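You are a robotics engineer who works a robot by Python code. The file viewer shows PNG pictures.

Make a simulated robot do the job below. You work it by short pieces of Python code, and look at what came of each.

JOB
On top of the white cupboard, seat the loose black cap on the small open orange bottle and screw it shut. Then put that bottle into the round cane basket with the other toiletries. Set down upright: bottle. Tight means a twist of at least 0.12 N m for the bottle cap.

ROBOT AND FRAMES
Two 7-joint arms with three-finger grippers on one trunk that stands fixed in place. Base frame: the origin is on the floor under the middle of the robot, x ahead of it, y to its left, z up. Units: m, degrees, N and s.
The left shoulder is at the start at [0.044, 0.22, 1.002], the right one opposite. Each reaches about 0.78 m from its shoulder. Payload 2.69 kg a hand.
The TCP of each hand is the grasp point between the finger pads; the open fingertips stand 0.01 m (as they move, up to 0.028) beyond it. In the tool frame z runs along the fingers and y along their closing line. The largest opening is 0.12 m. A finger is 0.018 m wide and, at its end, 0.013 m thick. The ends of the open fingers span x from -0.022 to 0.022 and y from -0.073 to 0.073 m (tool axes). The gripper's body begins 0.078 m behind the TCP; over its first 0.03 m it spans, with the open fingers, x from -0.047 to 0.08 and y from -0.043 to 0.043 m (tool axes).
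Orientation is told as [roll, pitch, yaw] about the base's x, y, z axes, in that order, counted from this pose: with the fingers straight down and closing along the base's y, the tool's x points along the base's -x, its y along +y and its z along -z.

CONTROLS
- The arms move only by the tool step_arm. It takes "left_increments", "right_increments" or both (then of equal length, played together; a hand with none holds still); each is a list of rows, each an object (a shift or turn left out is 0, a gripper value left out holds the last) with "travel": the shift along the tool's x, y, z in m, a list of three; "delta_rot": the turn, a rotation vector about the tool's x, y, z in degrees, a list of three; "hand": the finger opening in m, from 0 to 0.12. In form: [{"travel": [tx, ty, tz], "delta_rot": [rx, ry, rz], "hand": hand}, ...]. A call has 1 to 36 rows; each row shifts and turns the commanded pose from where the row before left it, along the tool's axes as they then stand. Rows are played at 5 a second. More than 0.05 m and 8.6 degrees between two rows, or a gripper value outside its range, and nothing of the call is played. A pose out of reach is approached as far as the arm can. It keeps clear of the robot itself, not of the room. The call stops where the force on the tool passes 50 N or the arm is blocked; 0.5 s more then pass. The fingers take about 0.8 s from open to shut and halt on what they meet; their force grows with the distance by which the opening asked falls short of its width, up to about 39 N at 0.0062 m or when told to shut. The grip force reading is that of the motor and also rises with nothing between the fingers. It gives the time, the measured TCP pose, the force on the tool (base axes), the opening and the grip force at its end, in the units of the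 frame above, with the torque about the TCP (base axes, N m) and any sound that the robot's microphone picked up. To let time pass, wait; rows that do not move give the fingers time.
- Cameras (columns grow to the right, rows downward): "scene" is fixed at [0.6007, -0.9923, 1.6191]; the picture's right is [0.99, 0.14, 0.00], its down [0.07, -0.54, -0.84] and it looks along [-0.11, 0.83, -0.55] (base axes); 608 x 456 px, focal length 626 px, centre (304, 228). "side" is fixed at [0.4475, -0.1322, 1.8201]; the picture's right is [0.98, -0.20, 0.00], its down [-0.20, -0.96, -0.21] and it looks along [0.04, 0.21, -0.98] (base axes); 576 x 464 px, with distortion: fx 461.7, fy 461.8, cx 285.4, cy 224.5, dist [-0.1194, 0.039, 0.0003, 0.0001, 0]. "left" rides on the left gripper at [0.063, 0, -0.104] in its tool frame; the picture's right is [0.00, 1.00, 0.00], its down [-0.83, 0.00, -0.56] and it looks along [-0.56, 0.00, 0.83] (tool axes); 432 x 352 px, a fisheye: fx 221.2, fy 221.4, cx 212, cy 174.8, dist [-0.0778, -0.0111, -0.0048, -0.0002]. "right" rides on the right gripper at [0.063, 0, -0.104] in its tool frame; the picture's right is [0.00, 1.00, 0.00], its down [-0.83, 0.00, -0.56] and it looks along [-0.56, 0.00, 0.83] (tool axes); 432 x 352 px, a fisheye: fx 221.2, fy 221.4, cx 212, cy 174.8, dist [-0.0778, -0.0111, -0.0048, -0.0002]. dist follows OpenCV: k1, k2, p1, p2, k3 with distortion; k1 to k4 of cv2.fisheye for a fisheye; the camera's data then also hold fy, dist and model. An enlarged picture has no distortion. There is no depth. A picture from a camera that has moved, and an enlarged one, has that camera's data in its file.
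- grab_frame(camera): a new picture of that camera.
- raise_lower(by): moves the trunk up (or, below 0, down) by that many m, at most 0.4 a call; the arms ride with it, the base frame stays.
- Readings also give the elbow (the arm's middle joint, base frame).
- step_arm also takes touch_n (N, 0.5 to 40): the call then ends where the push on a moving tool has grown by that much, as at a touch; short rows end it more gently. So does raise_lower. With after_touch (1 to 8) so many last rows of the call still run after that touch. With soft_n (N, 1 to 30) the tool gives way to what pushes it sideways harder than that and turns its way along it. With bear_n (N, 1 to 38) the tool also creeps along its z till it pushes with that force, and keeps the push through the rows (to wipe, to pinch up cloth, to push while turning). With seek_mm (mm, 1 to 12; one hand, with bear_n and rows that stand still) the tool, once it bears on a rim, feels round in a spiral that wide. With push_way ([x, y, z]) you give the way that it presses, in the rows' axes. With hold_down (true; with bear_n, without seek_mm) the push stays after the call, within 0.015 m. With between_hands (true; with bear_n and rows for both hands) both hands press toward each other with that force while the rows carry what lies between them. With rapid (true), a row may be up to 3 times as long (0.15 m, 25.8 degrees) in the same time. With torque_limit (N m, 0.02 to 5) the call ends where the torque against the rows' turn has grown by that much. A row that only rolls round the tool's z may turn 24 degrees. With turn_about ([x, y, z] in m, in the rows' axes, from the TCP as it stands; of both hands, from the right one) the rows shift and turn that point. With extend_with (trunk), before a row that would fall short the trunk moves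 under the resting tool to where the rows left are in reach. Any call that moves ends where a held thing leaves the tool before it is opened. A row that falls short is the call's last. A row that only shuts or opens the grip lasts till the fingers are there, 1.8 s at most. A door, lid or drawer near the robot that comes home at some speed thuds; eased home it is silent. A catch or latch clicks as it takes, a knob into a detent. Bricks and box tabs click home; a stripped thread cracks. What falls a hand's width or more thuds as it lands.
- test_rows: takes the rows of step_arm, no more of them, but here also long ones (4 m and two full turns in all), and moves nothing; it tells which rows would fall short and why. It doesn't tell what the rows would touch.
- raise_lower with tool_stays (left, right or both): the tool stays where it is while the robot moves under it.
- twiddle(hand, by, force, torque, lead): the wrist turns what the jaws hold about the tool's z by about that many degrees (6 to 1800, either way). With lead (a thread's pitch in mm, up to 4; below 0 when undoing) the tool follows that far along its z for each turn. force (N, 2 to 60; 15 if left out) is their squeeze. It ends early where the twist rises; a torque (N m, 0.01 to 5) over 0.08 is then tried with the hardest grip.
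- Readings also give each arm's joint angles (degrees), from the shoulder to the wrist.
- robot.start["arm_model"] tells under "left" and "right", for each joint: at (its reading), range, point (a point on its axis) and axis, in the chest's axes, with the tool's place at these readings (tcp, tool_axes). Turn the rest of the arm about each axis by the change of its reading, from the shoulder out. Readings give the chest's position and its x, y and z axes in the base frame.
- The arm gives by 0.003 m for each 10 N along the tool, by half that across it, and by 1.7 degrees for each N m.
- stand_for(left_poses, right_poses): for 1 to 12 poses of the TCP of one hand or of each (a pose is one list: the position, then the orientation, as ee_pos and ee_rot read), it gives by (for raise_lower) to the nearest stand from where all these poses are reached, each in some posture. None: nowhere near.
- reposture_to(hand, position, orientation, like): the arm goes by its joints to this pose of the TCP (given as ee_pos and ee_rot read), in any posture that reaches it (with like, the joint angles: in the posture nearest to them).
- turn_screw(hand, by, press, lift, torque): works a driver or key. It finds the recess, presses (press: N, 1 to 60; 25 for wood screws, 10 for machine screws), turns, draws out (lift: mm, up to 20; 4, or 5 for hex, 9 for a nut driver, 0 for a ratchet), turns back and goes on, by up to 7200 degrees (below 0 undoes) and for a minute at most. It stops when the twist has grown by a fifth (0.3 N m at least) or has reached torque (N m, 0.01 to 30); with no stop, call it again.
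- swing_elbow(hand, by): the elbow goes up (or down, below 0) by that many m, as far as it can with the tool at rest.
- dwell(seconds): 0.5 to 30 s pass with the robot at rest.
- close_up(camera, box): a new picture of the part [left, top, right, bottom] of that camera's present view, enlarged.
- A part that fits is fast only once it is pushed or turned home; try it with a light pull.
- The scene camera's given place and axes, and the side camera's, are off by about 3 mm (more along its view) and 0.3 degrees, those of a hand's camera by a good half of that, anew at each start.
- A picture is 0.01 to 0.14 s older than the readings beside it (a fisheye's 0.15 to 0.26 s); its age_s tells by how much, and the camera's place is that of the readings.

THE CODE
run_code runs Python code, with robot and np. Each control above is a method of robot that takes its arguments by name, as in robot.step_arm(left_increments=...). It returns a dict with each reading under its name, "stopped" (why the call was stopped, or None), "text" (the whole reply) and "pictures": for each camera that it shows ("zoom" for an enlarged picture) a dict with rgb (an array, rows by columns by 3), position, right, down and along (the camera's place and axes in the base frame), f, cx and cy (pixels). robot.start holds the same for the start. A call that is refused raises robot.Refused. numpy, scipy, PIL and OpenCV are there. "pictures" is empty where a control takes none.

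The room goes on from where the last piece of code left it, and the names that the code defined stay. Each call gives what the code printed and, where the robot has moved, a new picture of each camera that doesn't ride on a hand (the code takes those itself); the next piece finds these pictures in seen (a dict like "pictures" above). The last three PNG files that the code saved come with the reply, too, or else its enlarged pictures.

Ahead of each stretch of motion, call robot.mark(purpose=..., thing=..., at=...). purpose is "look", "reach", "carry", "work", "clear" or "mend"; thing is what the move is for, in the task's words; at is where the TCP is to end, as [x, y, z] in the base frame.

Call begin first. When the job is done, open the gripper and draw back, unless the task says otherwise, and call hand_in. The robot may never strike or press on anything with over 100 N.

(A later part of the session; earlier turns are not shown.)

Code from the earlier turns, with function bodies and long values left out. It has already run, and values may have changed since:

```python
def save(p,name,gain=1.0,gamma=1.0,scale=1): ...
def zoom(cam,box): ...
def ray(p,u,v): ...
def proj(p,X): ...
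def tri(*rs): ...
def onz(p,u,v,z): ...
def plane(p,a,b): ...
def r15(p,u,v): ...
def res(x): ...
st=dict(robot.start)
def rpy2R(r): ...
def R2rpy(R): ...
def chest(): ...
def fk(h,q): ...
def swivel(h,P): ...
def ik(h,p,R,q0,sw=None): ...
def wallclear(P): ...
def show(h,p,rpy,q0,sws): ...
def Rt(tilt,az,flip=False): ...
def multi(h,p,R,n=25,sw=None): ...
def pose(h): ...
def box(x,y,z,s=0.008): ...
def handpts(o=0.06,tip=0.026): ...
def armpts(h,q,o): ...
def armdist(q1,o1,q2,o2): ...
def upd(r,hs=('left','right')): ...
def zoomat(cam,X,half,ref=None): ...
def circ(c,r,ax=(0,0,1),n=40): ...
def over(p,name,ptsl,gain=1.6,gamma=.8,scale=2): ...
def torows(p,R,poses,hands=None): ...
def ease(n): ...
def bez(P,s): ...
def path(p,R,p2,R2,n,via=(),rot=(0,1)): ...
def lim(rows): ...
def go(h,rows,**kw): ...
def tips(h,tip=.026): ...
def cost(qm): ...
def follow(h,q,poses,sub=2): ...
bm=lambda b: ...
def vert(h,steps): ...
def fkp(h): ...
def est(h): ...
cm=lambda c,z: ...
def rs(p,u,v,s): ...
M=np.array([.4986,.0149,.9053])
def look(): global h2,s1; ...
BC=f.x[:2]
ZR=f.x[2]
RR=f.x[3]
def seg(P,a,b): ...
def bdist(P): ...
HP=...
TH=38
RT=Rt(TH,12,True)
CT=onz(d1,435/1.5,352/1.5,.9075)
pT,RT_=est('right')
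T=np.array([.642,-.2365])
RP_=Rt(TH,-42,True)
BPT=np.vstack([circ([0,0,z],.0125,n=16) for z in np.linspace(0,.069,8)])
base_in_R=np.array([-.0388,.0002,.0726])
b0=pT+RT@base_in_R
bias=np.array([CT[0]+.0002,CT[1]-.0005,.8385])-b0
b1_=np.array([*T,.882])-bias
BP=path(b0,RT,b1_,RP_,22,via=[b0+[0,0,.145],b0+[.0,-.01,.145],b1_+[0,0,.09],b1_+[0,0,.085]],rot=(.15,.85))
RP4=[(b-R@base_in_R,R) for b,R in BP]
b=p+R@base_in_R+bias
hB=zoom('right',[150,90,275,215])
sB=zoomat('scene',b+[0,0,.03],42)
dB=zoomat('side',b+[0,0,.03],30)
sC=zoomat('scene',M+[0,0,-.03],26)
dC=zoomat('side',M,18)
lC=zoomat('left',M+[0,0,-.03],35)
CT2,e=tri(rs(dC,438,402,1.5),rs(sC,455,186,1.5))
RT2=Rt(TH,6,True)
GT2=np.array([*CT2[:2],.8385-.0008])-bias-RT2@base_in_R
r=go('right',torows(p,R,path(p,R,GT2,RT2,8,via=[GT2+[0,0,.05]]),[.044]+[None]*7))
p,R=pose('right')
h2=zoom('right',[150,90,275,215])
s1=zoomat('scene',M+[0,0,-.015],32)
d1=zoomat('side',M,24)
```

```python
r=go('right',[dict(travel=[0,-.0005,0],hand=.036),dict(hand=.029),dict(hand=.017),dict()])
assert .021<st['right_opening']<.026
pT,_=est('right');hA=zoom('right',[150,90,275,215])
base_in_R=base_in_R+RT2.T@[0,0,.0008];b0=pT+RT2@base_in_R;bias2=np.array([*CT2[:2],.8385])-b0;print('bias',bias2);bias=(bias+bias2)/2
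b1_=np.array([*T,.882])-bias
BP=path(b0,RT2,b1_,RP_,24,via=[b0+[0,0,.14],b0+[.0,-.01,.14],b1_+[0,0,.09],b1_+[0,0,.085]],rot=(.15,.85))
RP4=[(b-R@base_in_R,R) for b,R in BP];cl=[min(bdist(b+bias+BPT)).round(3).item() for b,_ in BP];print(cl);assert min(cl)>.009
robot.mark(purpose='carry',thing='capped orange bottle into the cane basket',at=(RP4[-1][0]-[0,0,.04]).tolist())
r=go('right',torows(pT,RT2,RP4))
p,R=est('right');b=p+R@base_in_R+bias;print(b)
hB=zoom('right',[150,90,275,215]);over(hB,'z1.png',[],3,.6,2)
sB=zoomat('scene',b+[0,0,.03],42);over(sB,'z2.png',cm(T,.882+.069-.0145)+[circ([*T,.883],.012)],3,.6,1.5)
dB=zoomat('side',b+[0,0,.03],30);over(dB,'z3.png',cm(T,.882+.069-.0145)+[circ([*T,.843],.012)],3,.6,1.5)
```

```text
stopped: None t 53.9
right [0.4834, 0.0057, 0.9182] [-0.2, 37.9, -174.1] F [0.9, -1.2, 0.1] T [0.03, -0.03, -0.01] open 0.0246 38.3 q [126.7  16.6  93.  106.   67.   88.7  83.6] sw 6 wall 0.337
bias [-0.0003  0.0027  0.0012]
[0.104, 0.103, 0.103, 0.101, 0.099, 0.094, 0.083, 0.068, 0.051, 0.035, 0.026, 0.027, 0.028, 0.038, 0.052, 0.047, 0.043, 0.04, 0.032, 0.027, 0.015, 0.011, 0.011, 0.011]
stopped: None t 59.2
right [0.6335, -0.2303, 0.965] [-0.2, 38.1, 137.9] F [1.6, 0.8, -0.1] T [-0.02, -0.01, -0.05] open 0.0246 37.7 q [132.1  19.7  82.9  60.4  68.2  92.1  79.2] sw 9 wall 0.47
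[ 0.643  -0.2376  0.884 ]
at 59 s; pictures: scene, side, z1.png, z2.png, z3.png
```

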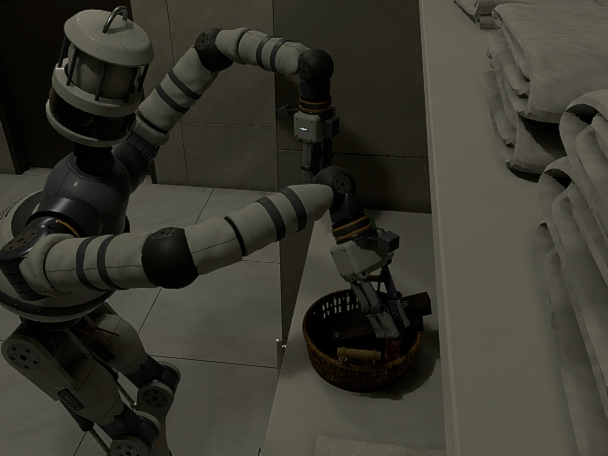

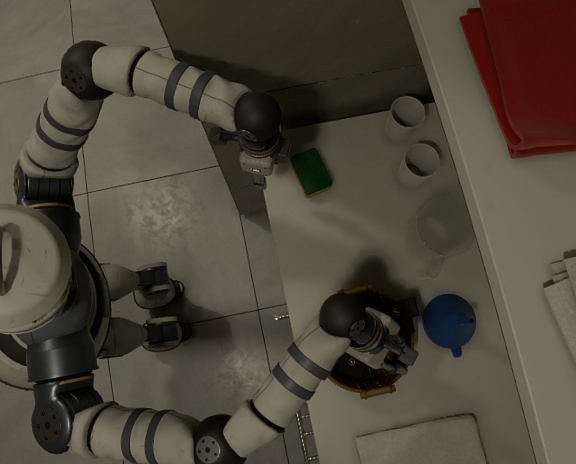

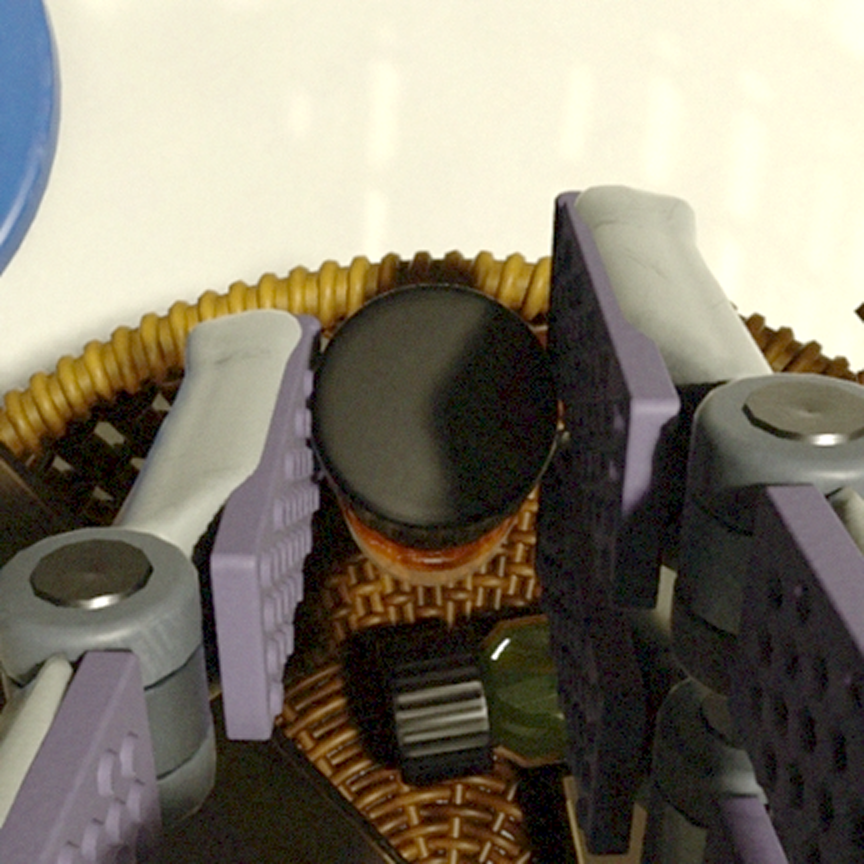

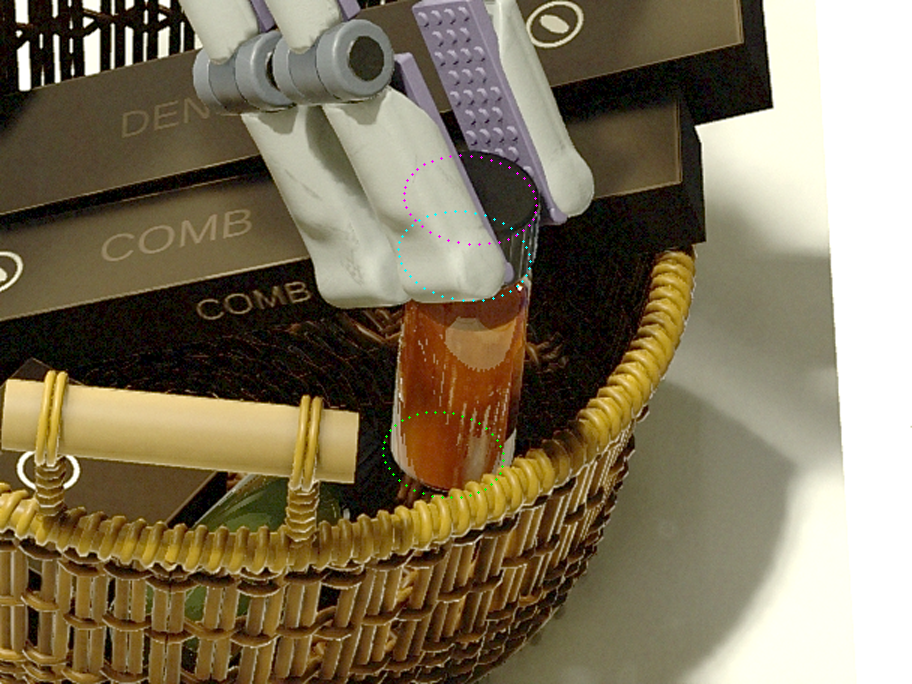

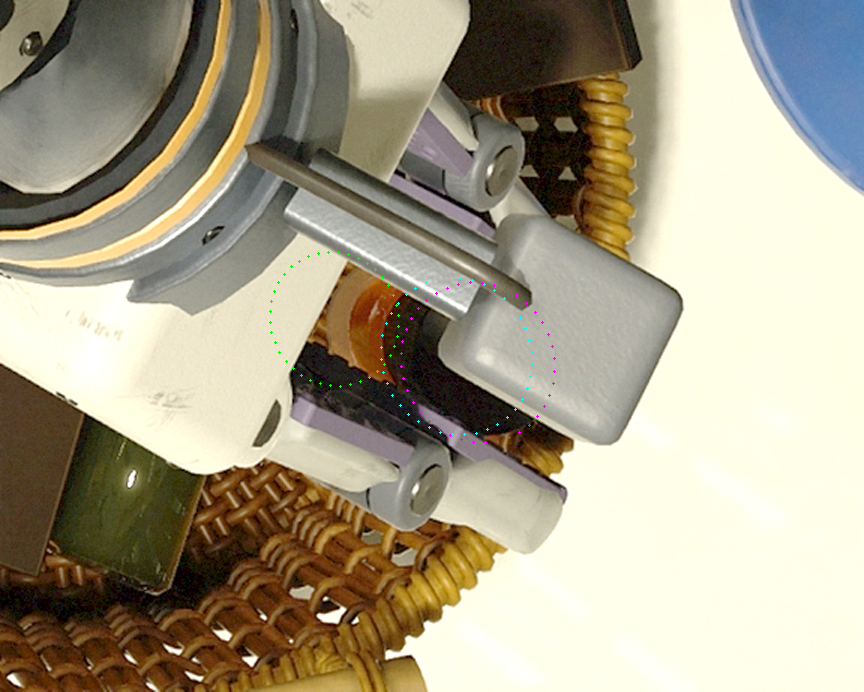

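```python
p,R=est('right');zh=p[2]
rows=[dict(travel=(R.T@[-.001,0,-.004]).tolist())]+vert('right',[-.005]*4+[-.004,-.004,-.003,-.002,-.002,-.0015,-.0015,-.0015,-.0015])
r=go('right',rows,touch_n=2.5)
p,R=est('right');b=p+R@base_in_R+bias;print(b,'down',zh-p[2])
def look2():
    global hB,sB,dB
    hB=zoom('right',[150,90,275,215]);over(hB,'z1.png',[],3,.6,2)
    sB=zoomat('scene',[*T,.89],42);over(sB,'z2.png',cm(T,.842+.069-.0145)+[circ([*BC,ZR],RR,n=150)],3,.6,1.5)
    dB=zoomat('side',[*T,.89],30);over(dB,'z3.png',cm(T,.842+.069-.0145)+[circ([*T,.843],.012),circ([*BC,ZR],RR,n=150)],3,.6,1.5)
look2()
```

```text
stopped: stopped in row 13 (right hand): the force on the tool changed by as much as was asked; the commanded pose now lies on the row's line, as far along as the tool got t 62.3
right [0.6312, -0.2285, 0.9235] [-0.2, 38.1, 137.9] F [0.6, -0.7, 1.0] T [0.01, 0.0, -0.01] open 0.0246 37.8 q [128.8  21.5  81.4  65.4  66.5  89.9  84.1] sw 10 wall 0.467
[ 0.6411 -0.2355  0.8438] down 0.0401736371056306
at 62 s; pictures: scene, side, z1.png, z2.png, z3.png
```

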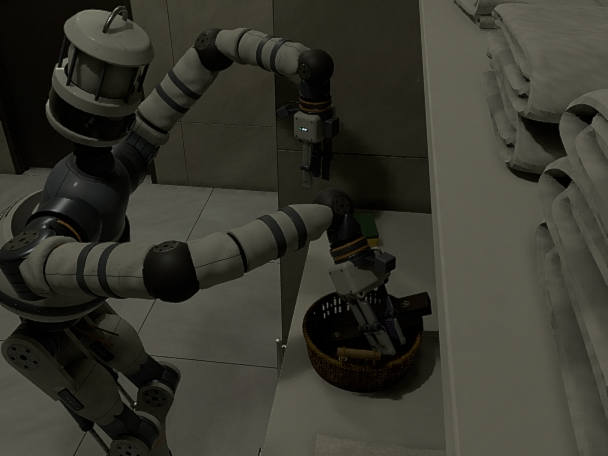

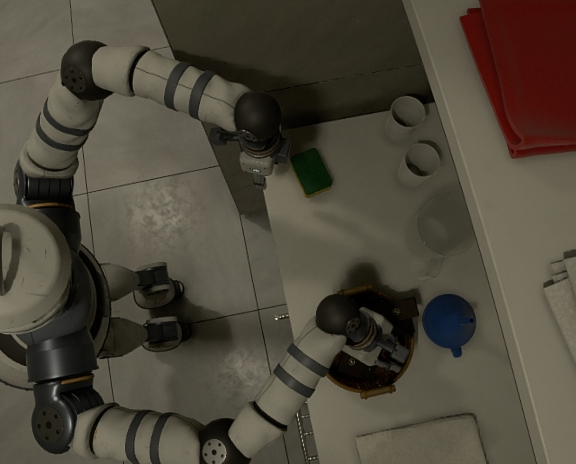

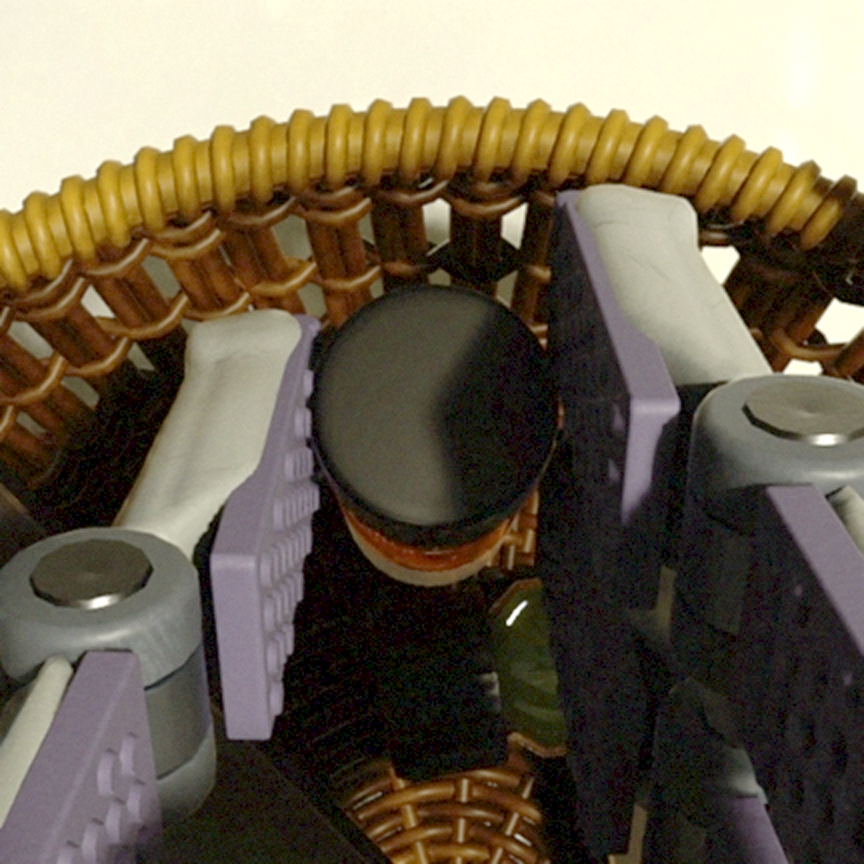

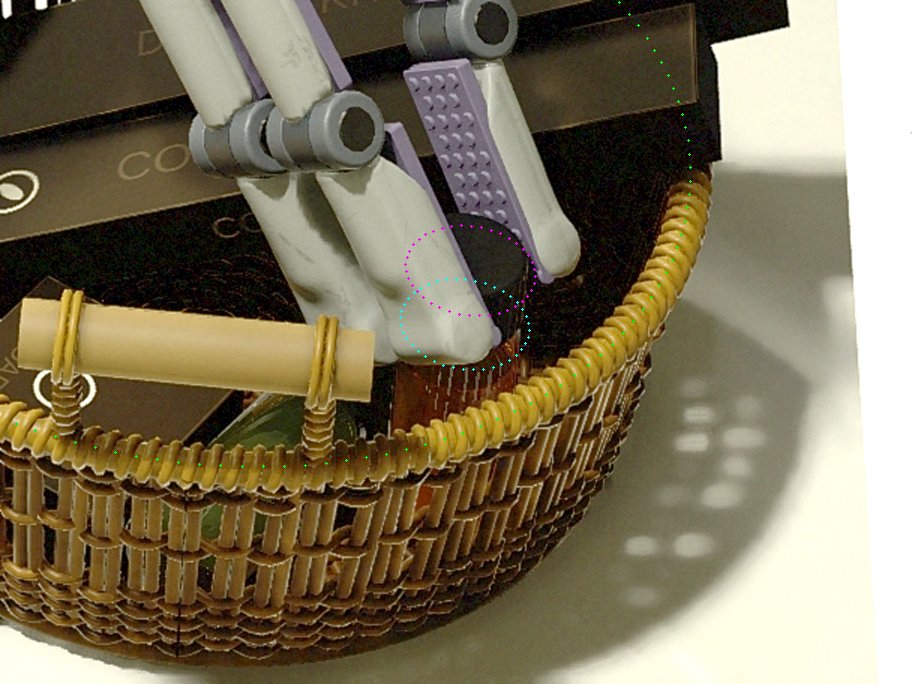

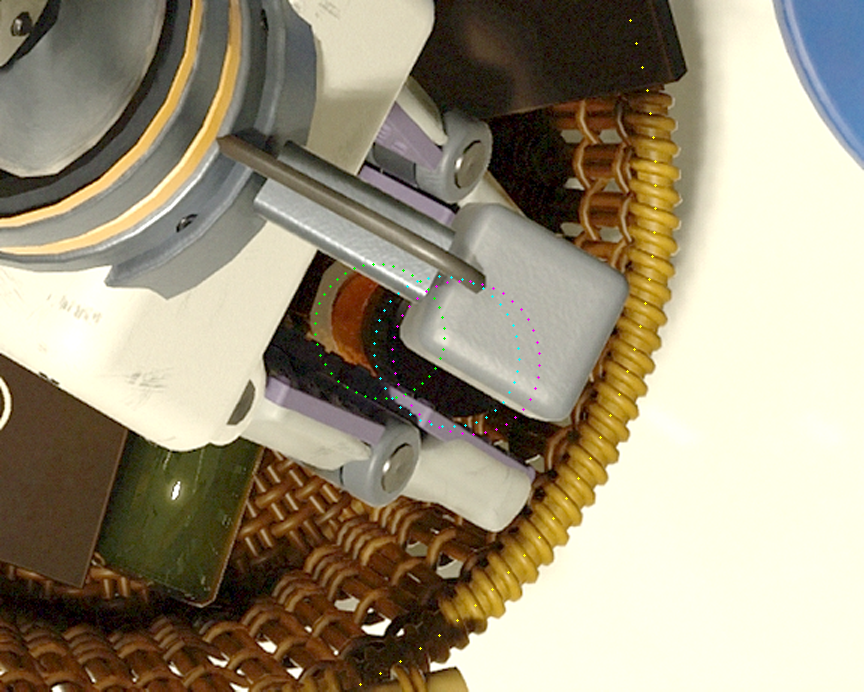

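```python
p,R=est('right');RH=np.array([.53,-.21,1.06])
robot.mark(purpose='clear',thing='capped orange bottle',at=RH.tolist())
r=go('right',[dict(hand=.032)])
look2()
```

```text
stopped: None t 63.0
right [0.6312, -0.2285, 0.9235] [-0.2, 38.1, 137.9] F [0.6, 1.0, 0.7] T [0.01, 0.01, 0.01] open 0.0327 0.1 q [128.8  21.5  81.4  65.4  66.5  89.9  84.1] sw 10 wall 0.467
at 63 s; pictures: scene, side, z1.png, z2.png, z3.png
```

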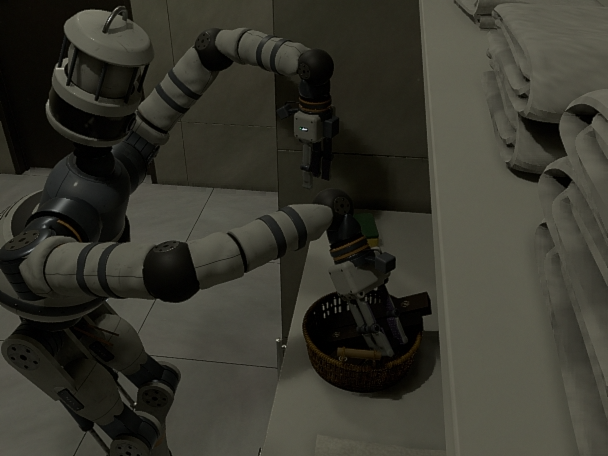

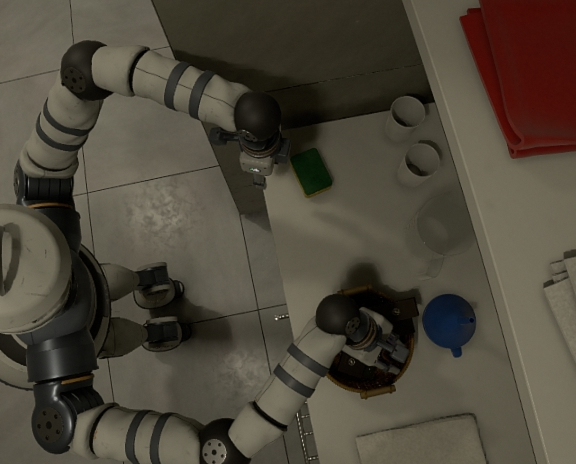

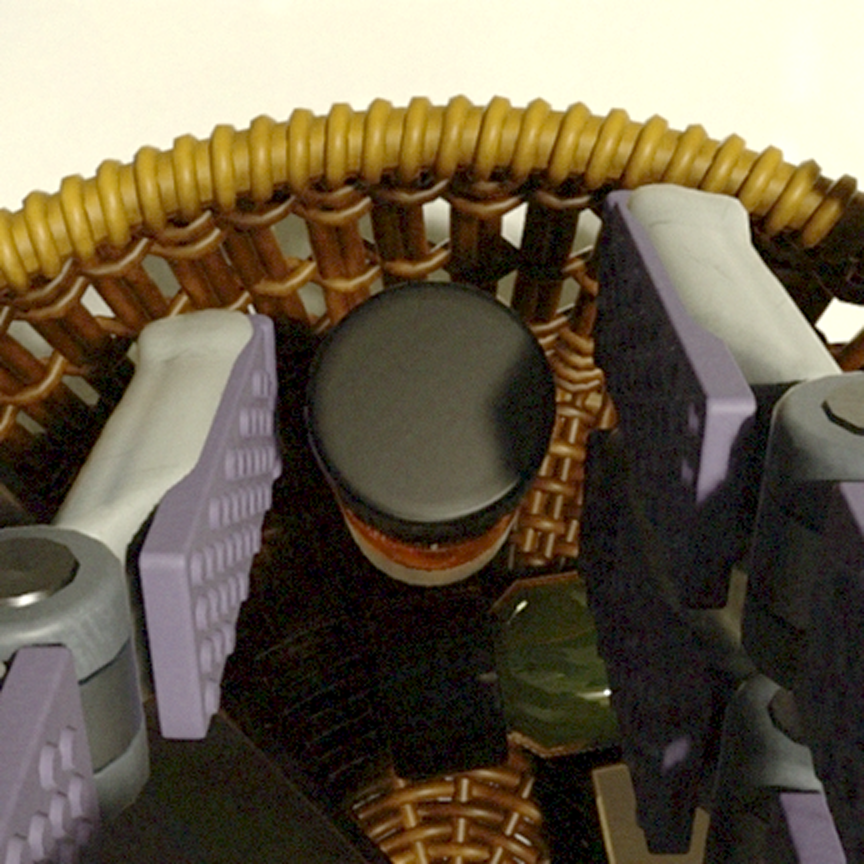

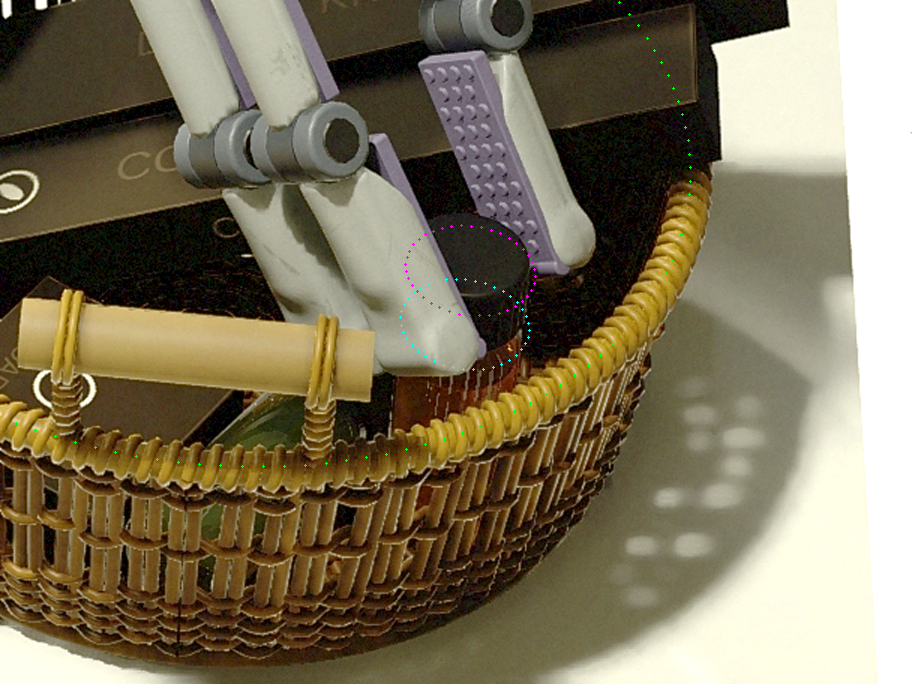

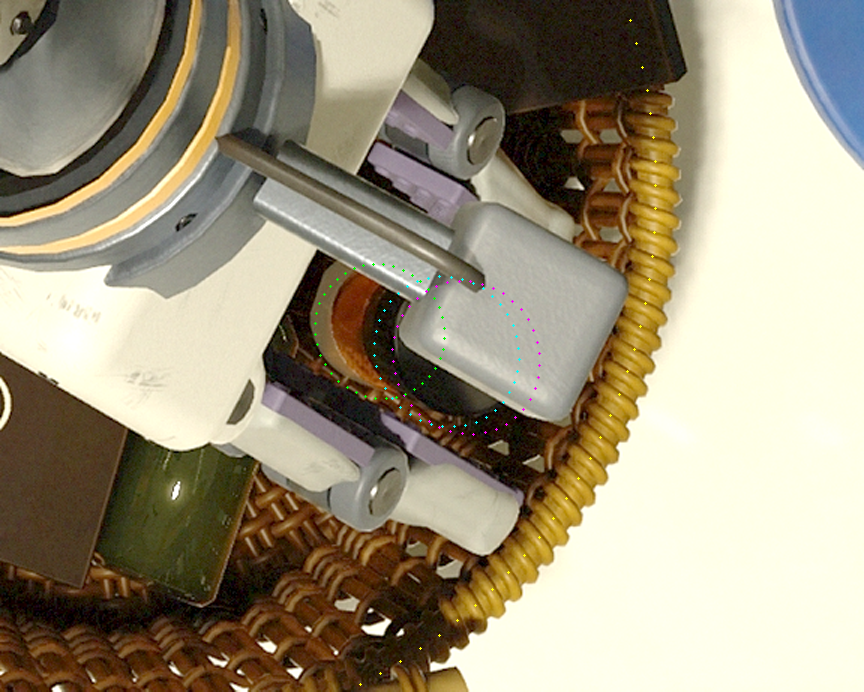

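```python
p,R=est('right');RH=np.array([.545,-.20,1.045])
RP5=path(p,R,RH,R,11,via=[p+[-.003,.003,.05],p+[-.015,.01,.105]])
print([min(bdist(a+HP@B.T)).round(3).item() for a,B in RP5])
rows=torows(p,R,RP5,[None]*5+[.05,.07,.09,None,None,None])
FR=follow('right',np.array(st['right_joint angles']),RP5,1);d=min(armdist(np.array(st['left_joint angles']),.042,q,.09) for q,e in FR);print(d);assert d>.06
r=go('right',rows)
f1=zoom('scene',[295,265,445,400]);save(f1,'z1.png',3.0,0.6,1.5)
f2=zoom('side',[345,315,425,395]);save(f2,'z2.png',3.0,0.6,1.5)
f3=zoomat('right',[*T,.88],38);bb=np.array([.6415,-.2345,.8435]);over(f3,'z3.png',[circ(bb,.012),circ(bb+[0,0,.069],.0122)],3,.6,2)
```

```text
[0.009, 0.013, 0.019, 0.031, 0.044, 0.057, 0.069, 0.079, 0.087, 0.094, 0.099]
0.16868126767067548
stopped: None t 65.7
right [0.5472, -0.1997, 1.0459] [0.1, 38.0, 138.1] F [0.9, 0.3, 0.1] T [0.02, 0.01, -0.03] open 0.0896 0.0 q [147.9  23.2  79.9  78.1  81.7 102.5  88.7] sw 17 wall 0.439
at 66 s; pictures: scene, side, z1.png, z2.png, z3.png
```

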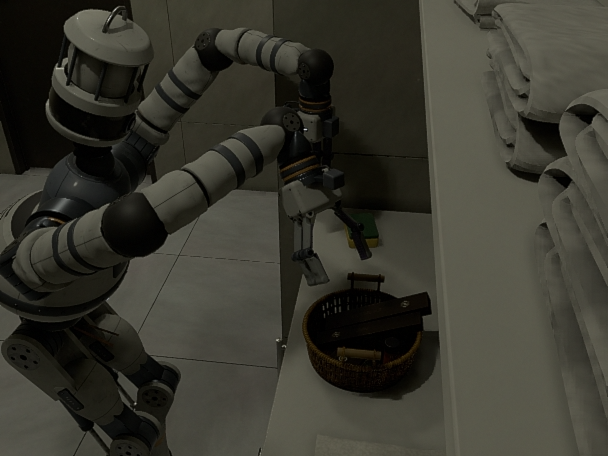

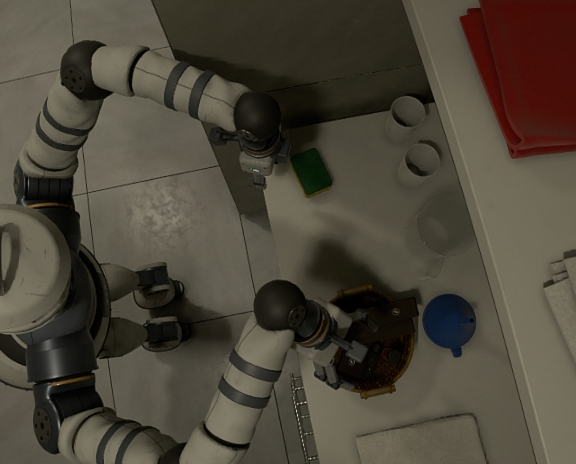

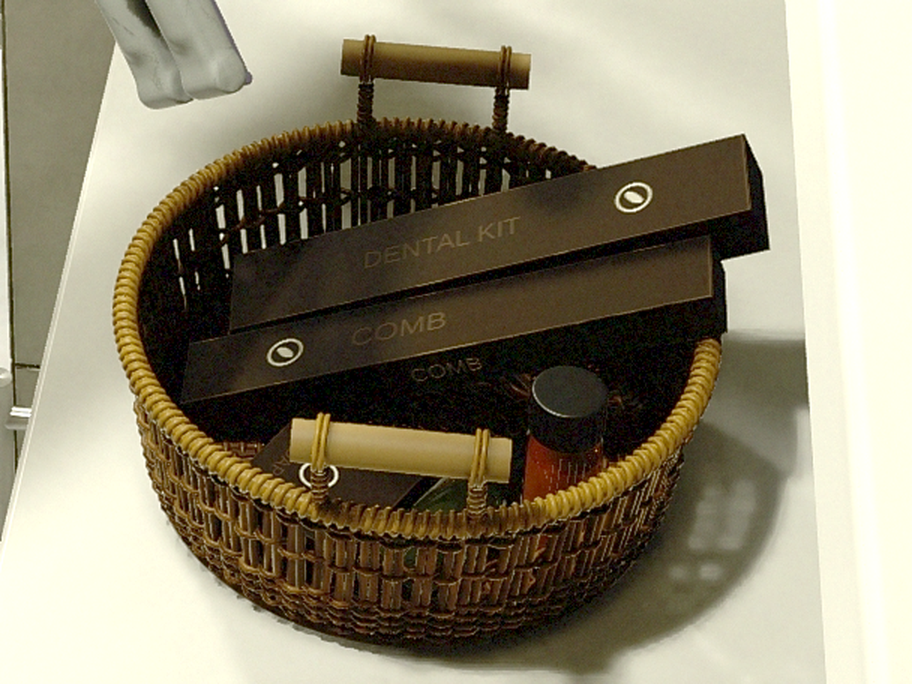

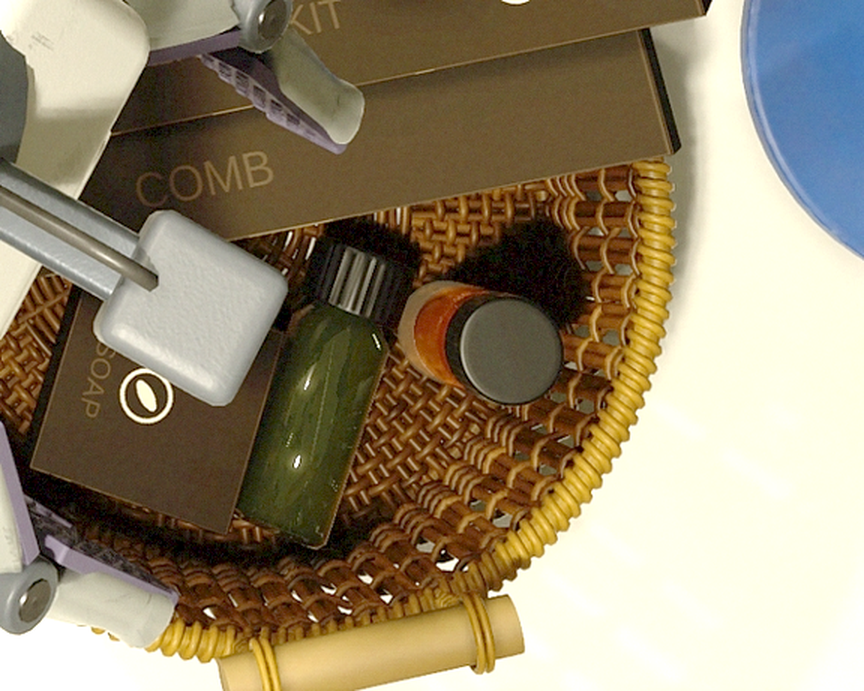

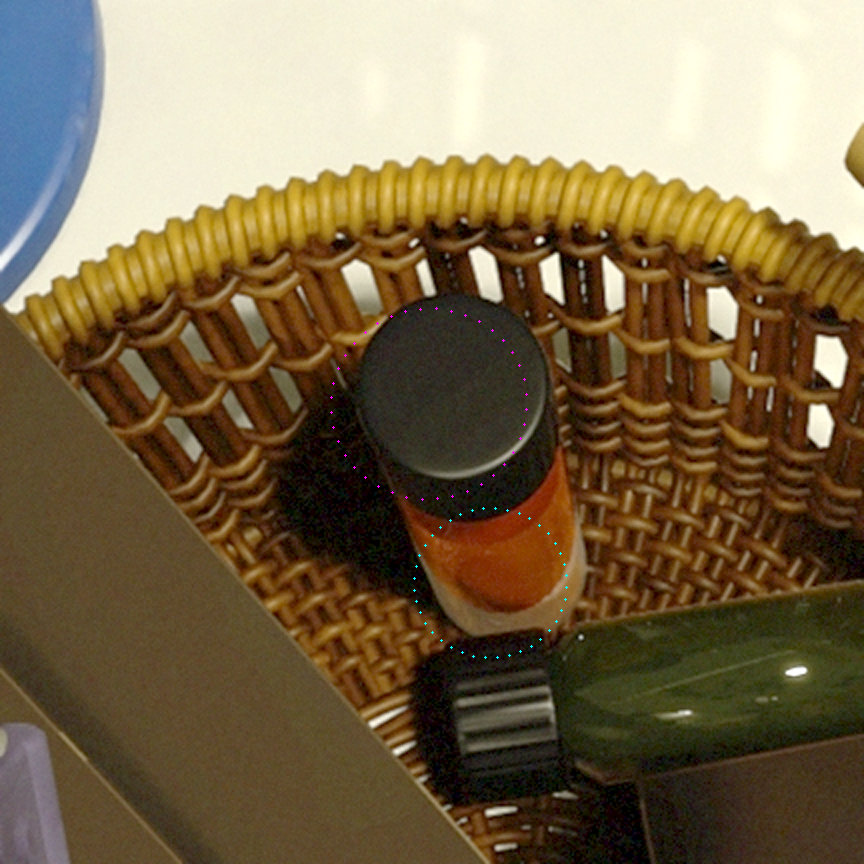

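Request:
hand_in()

```text
Handed in.
```

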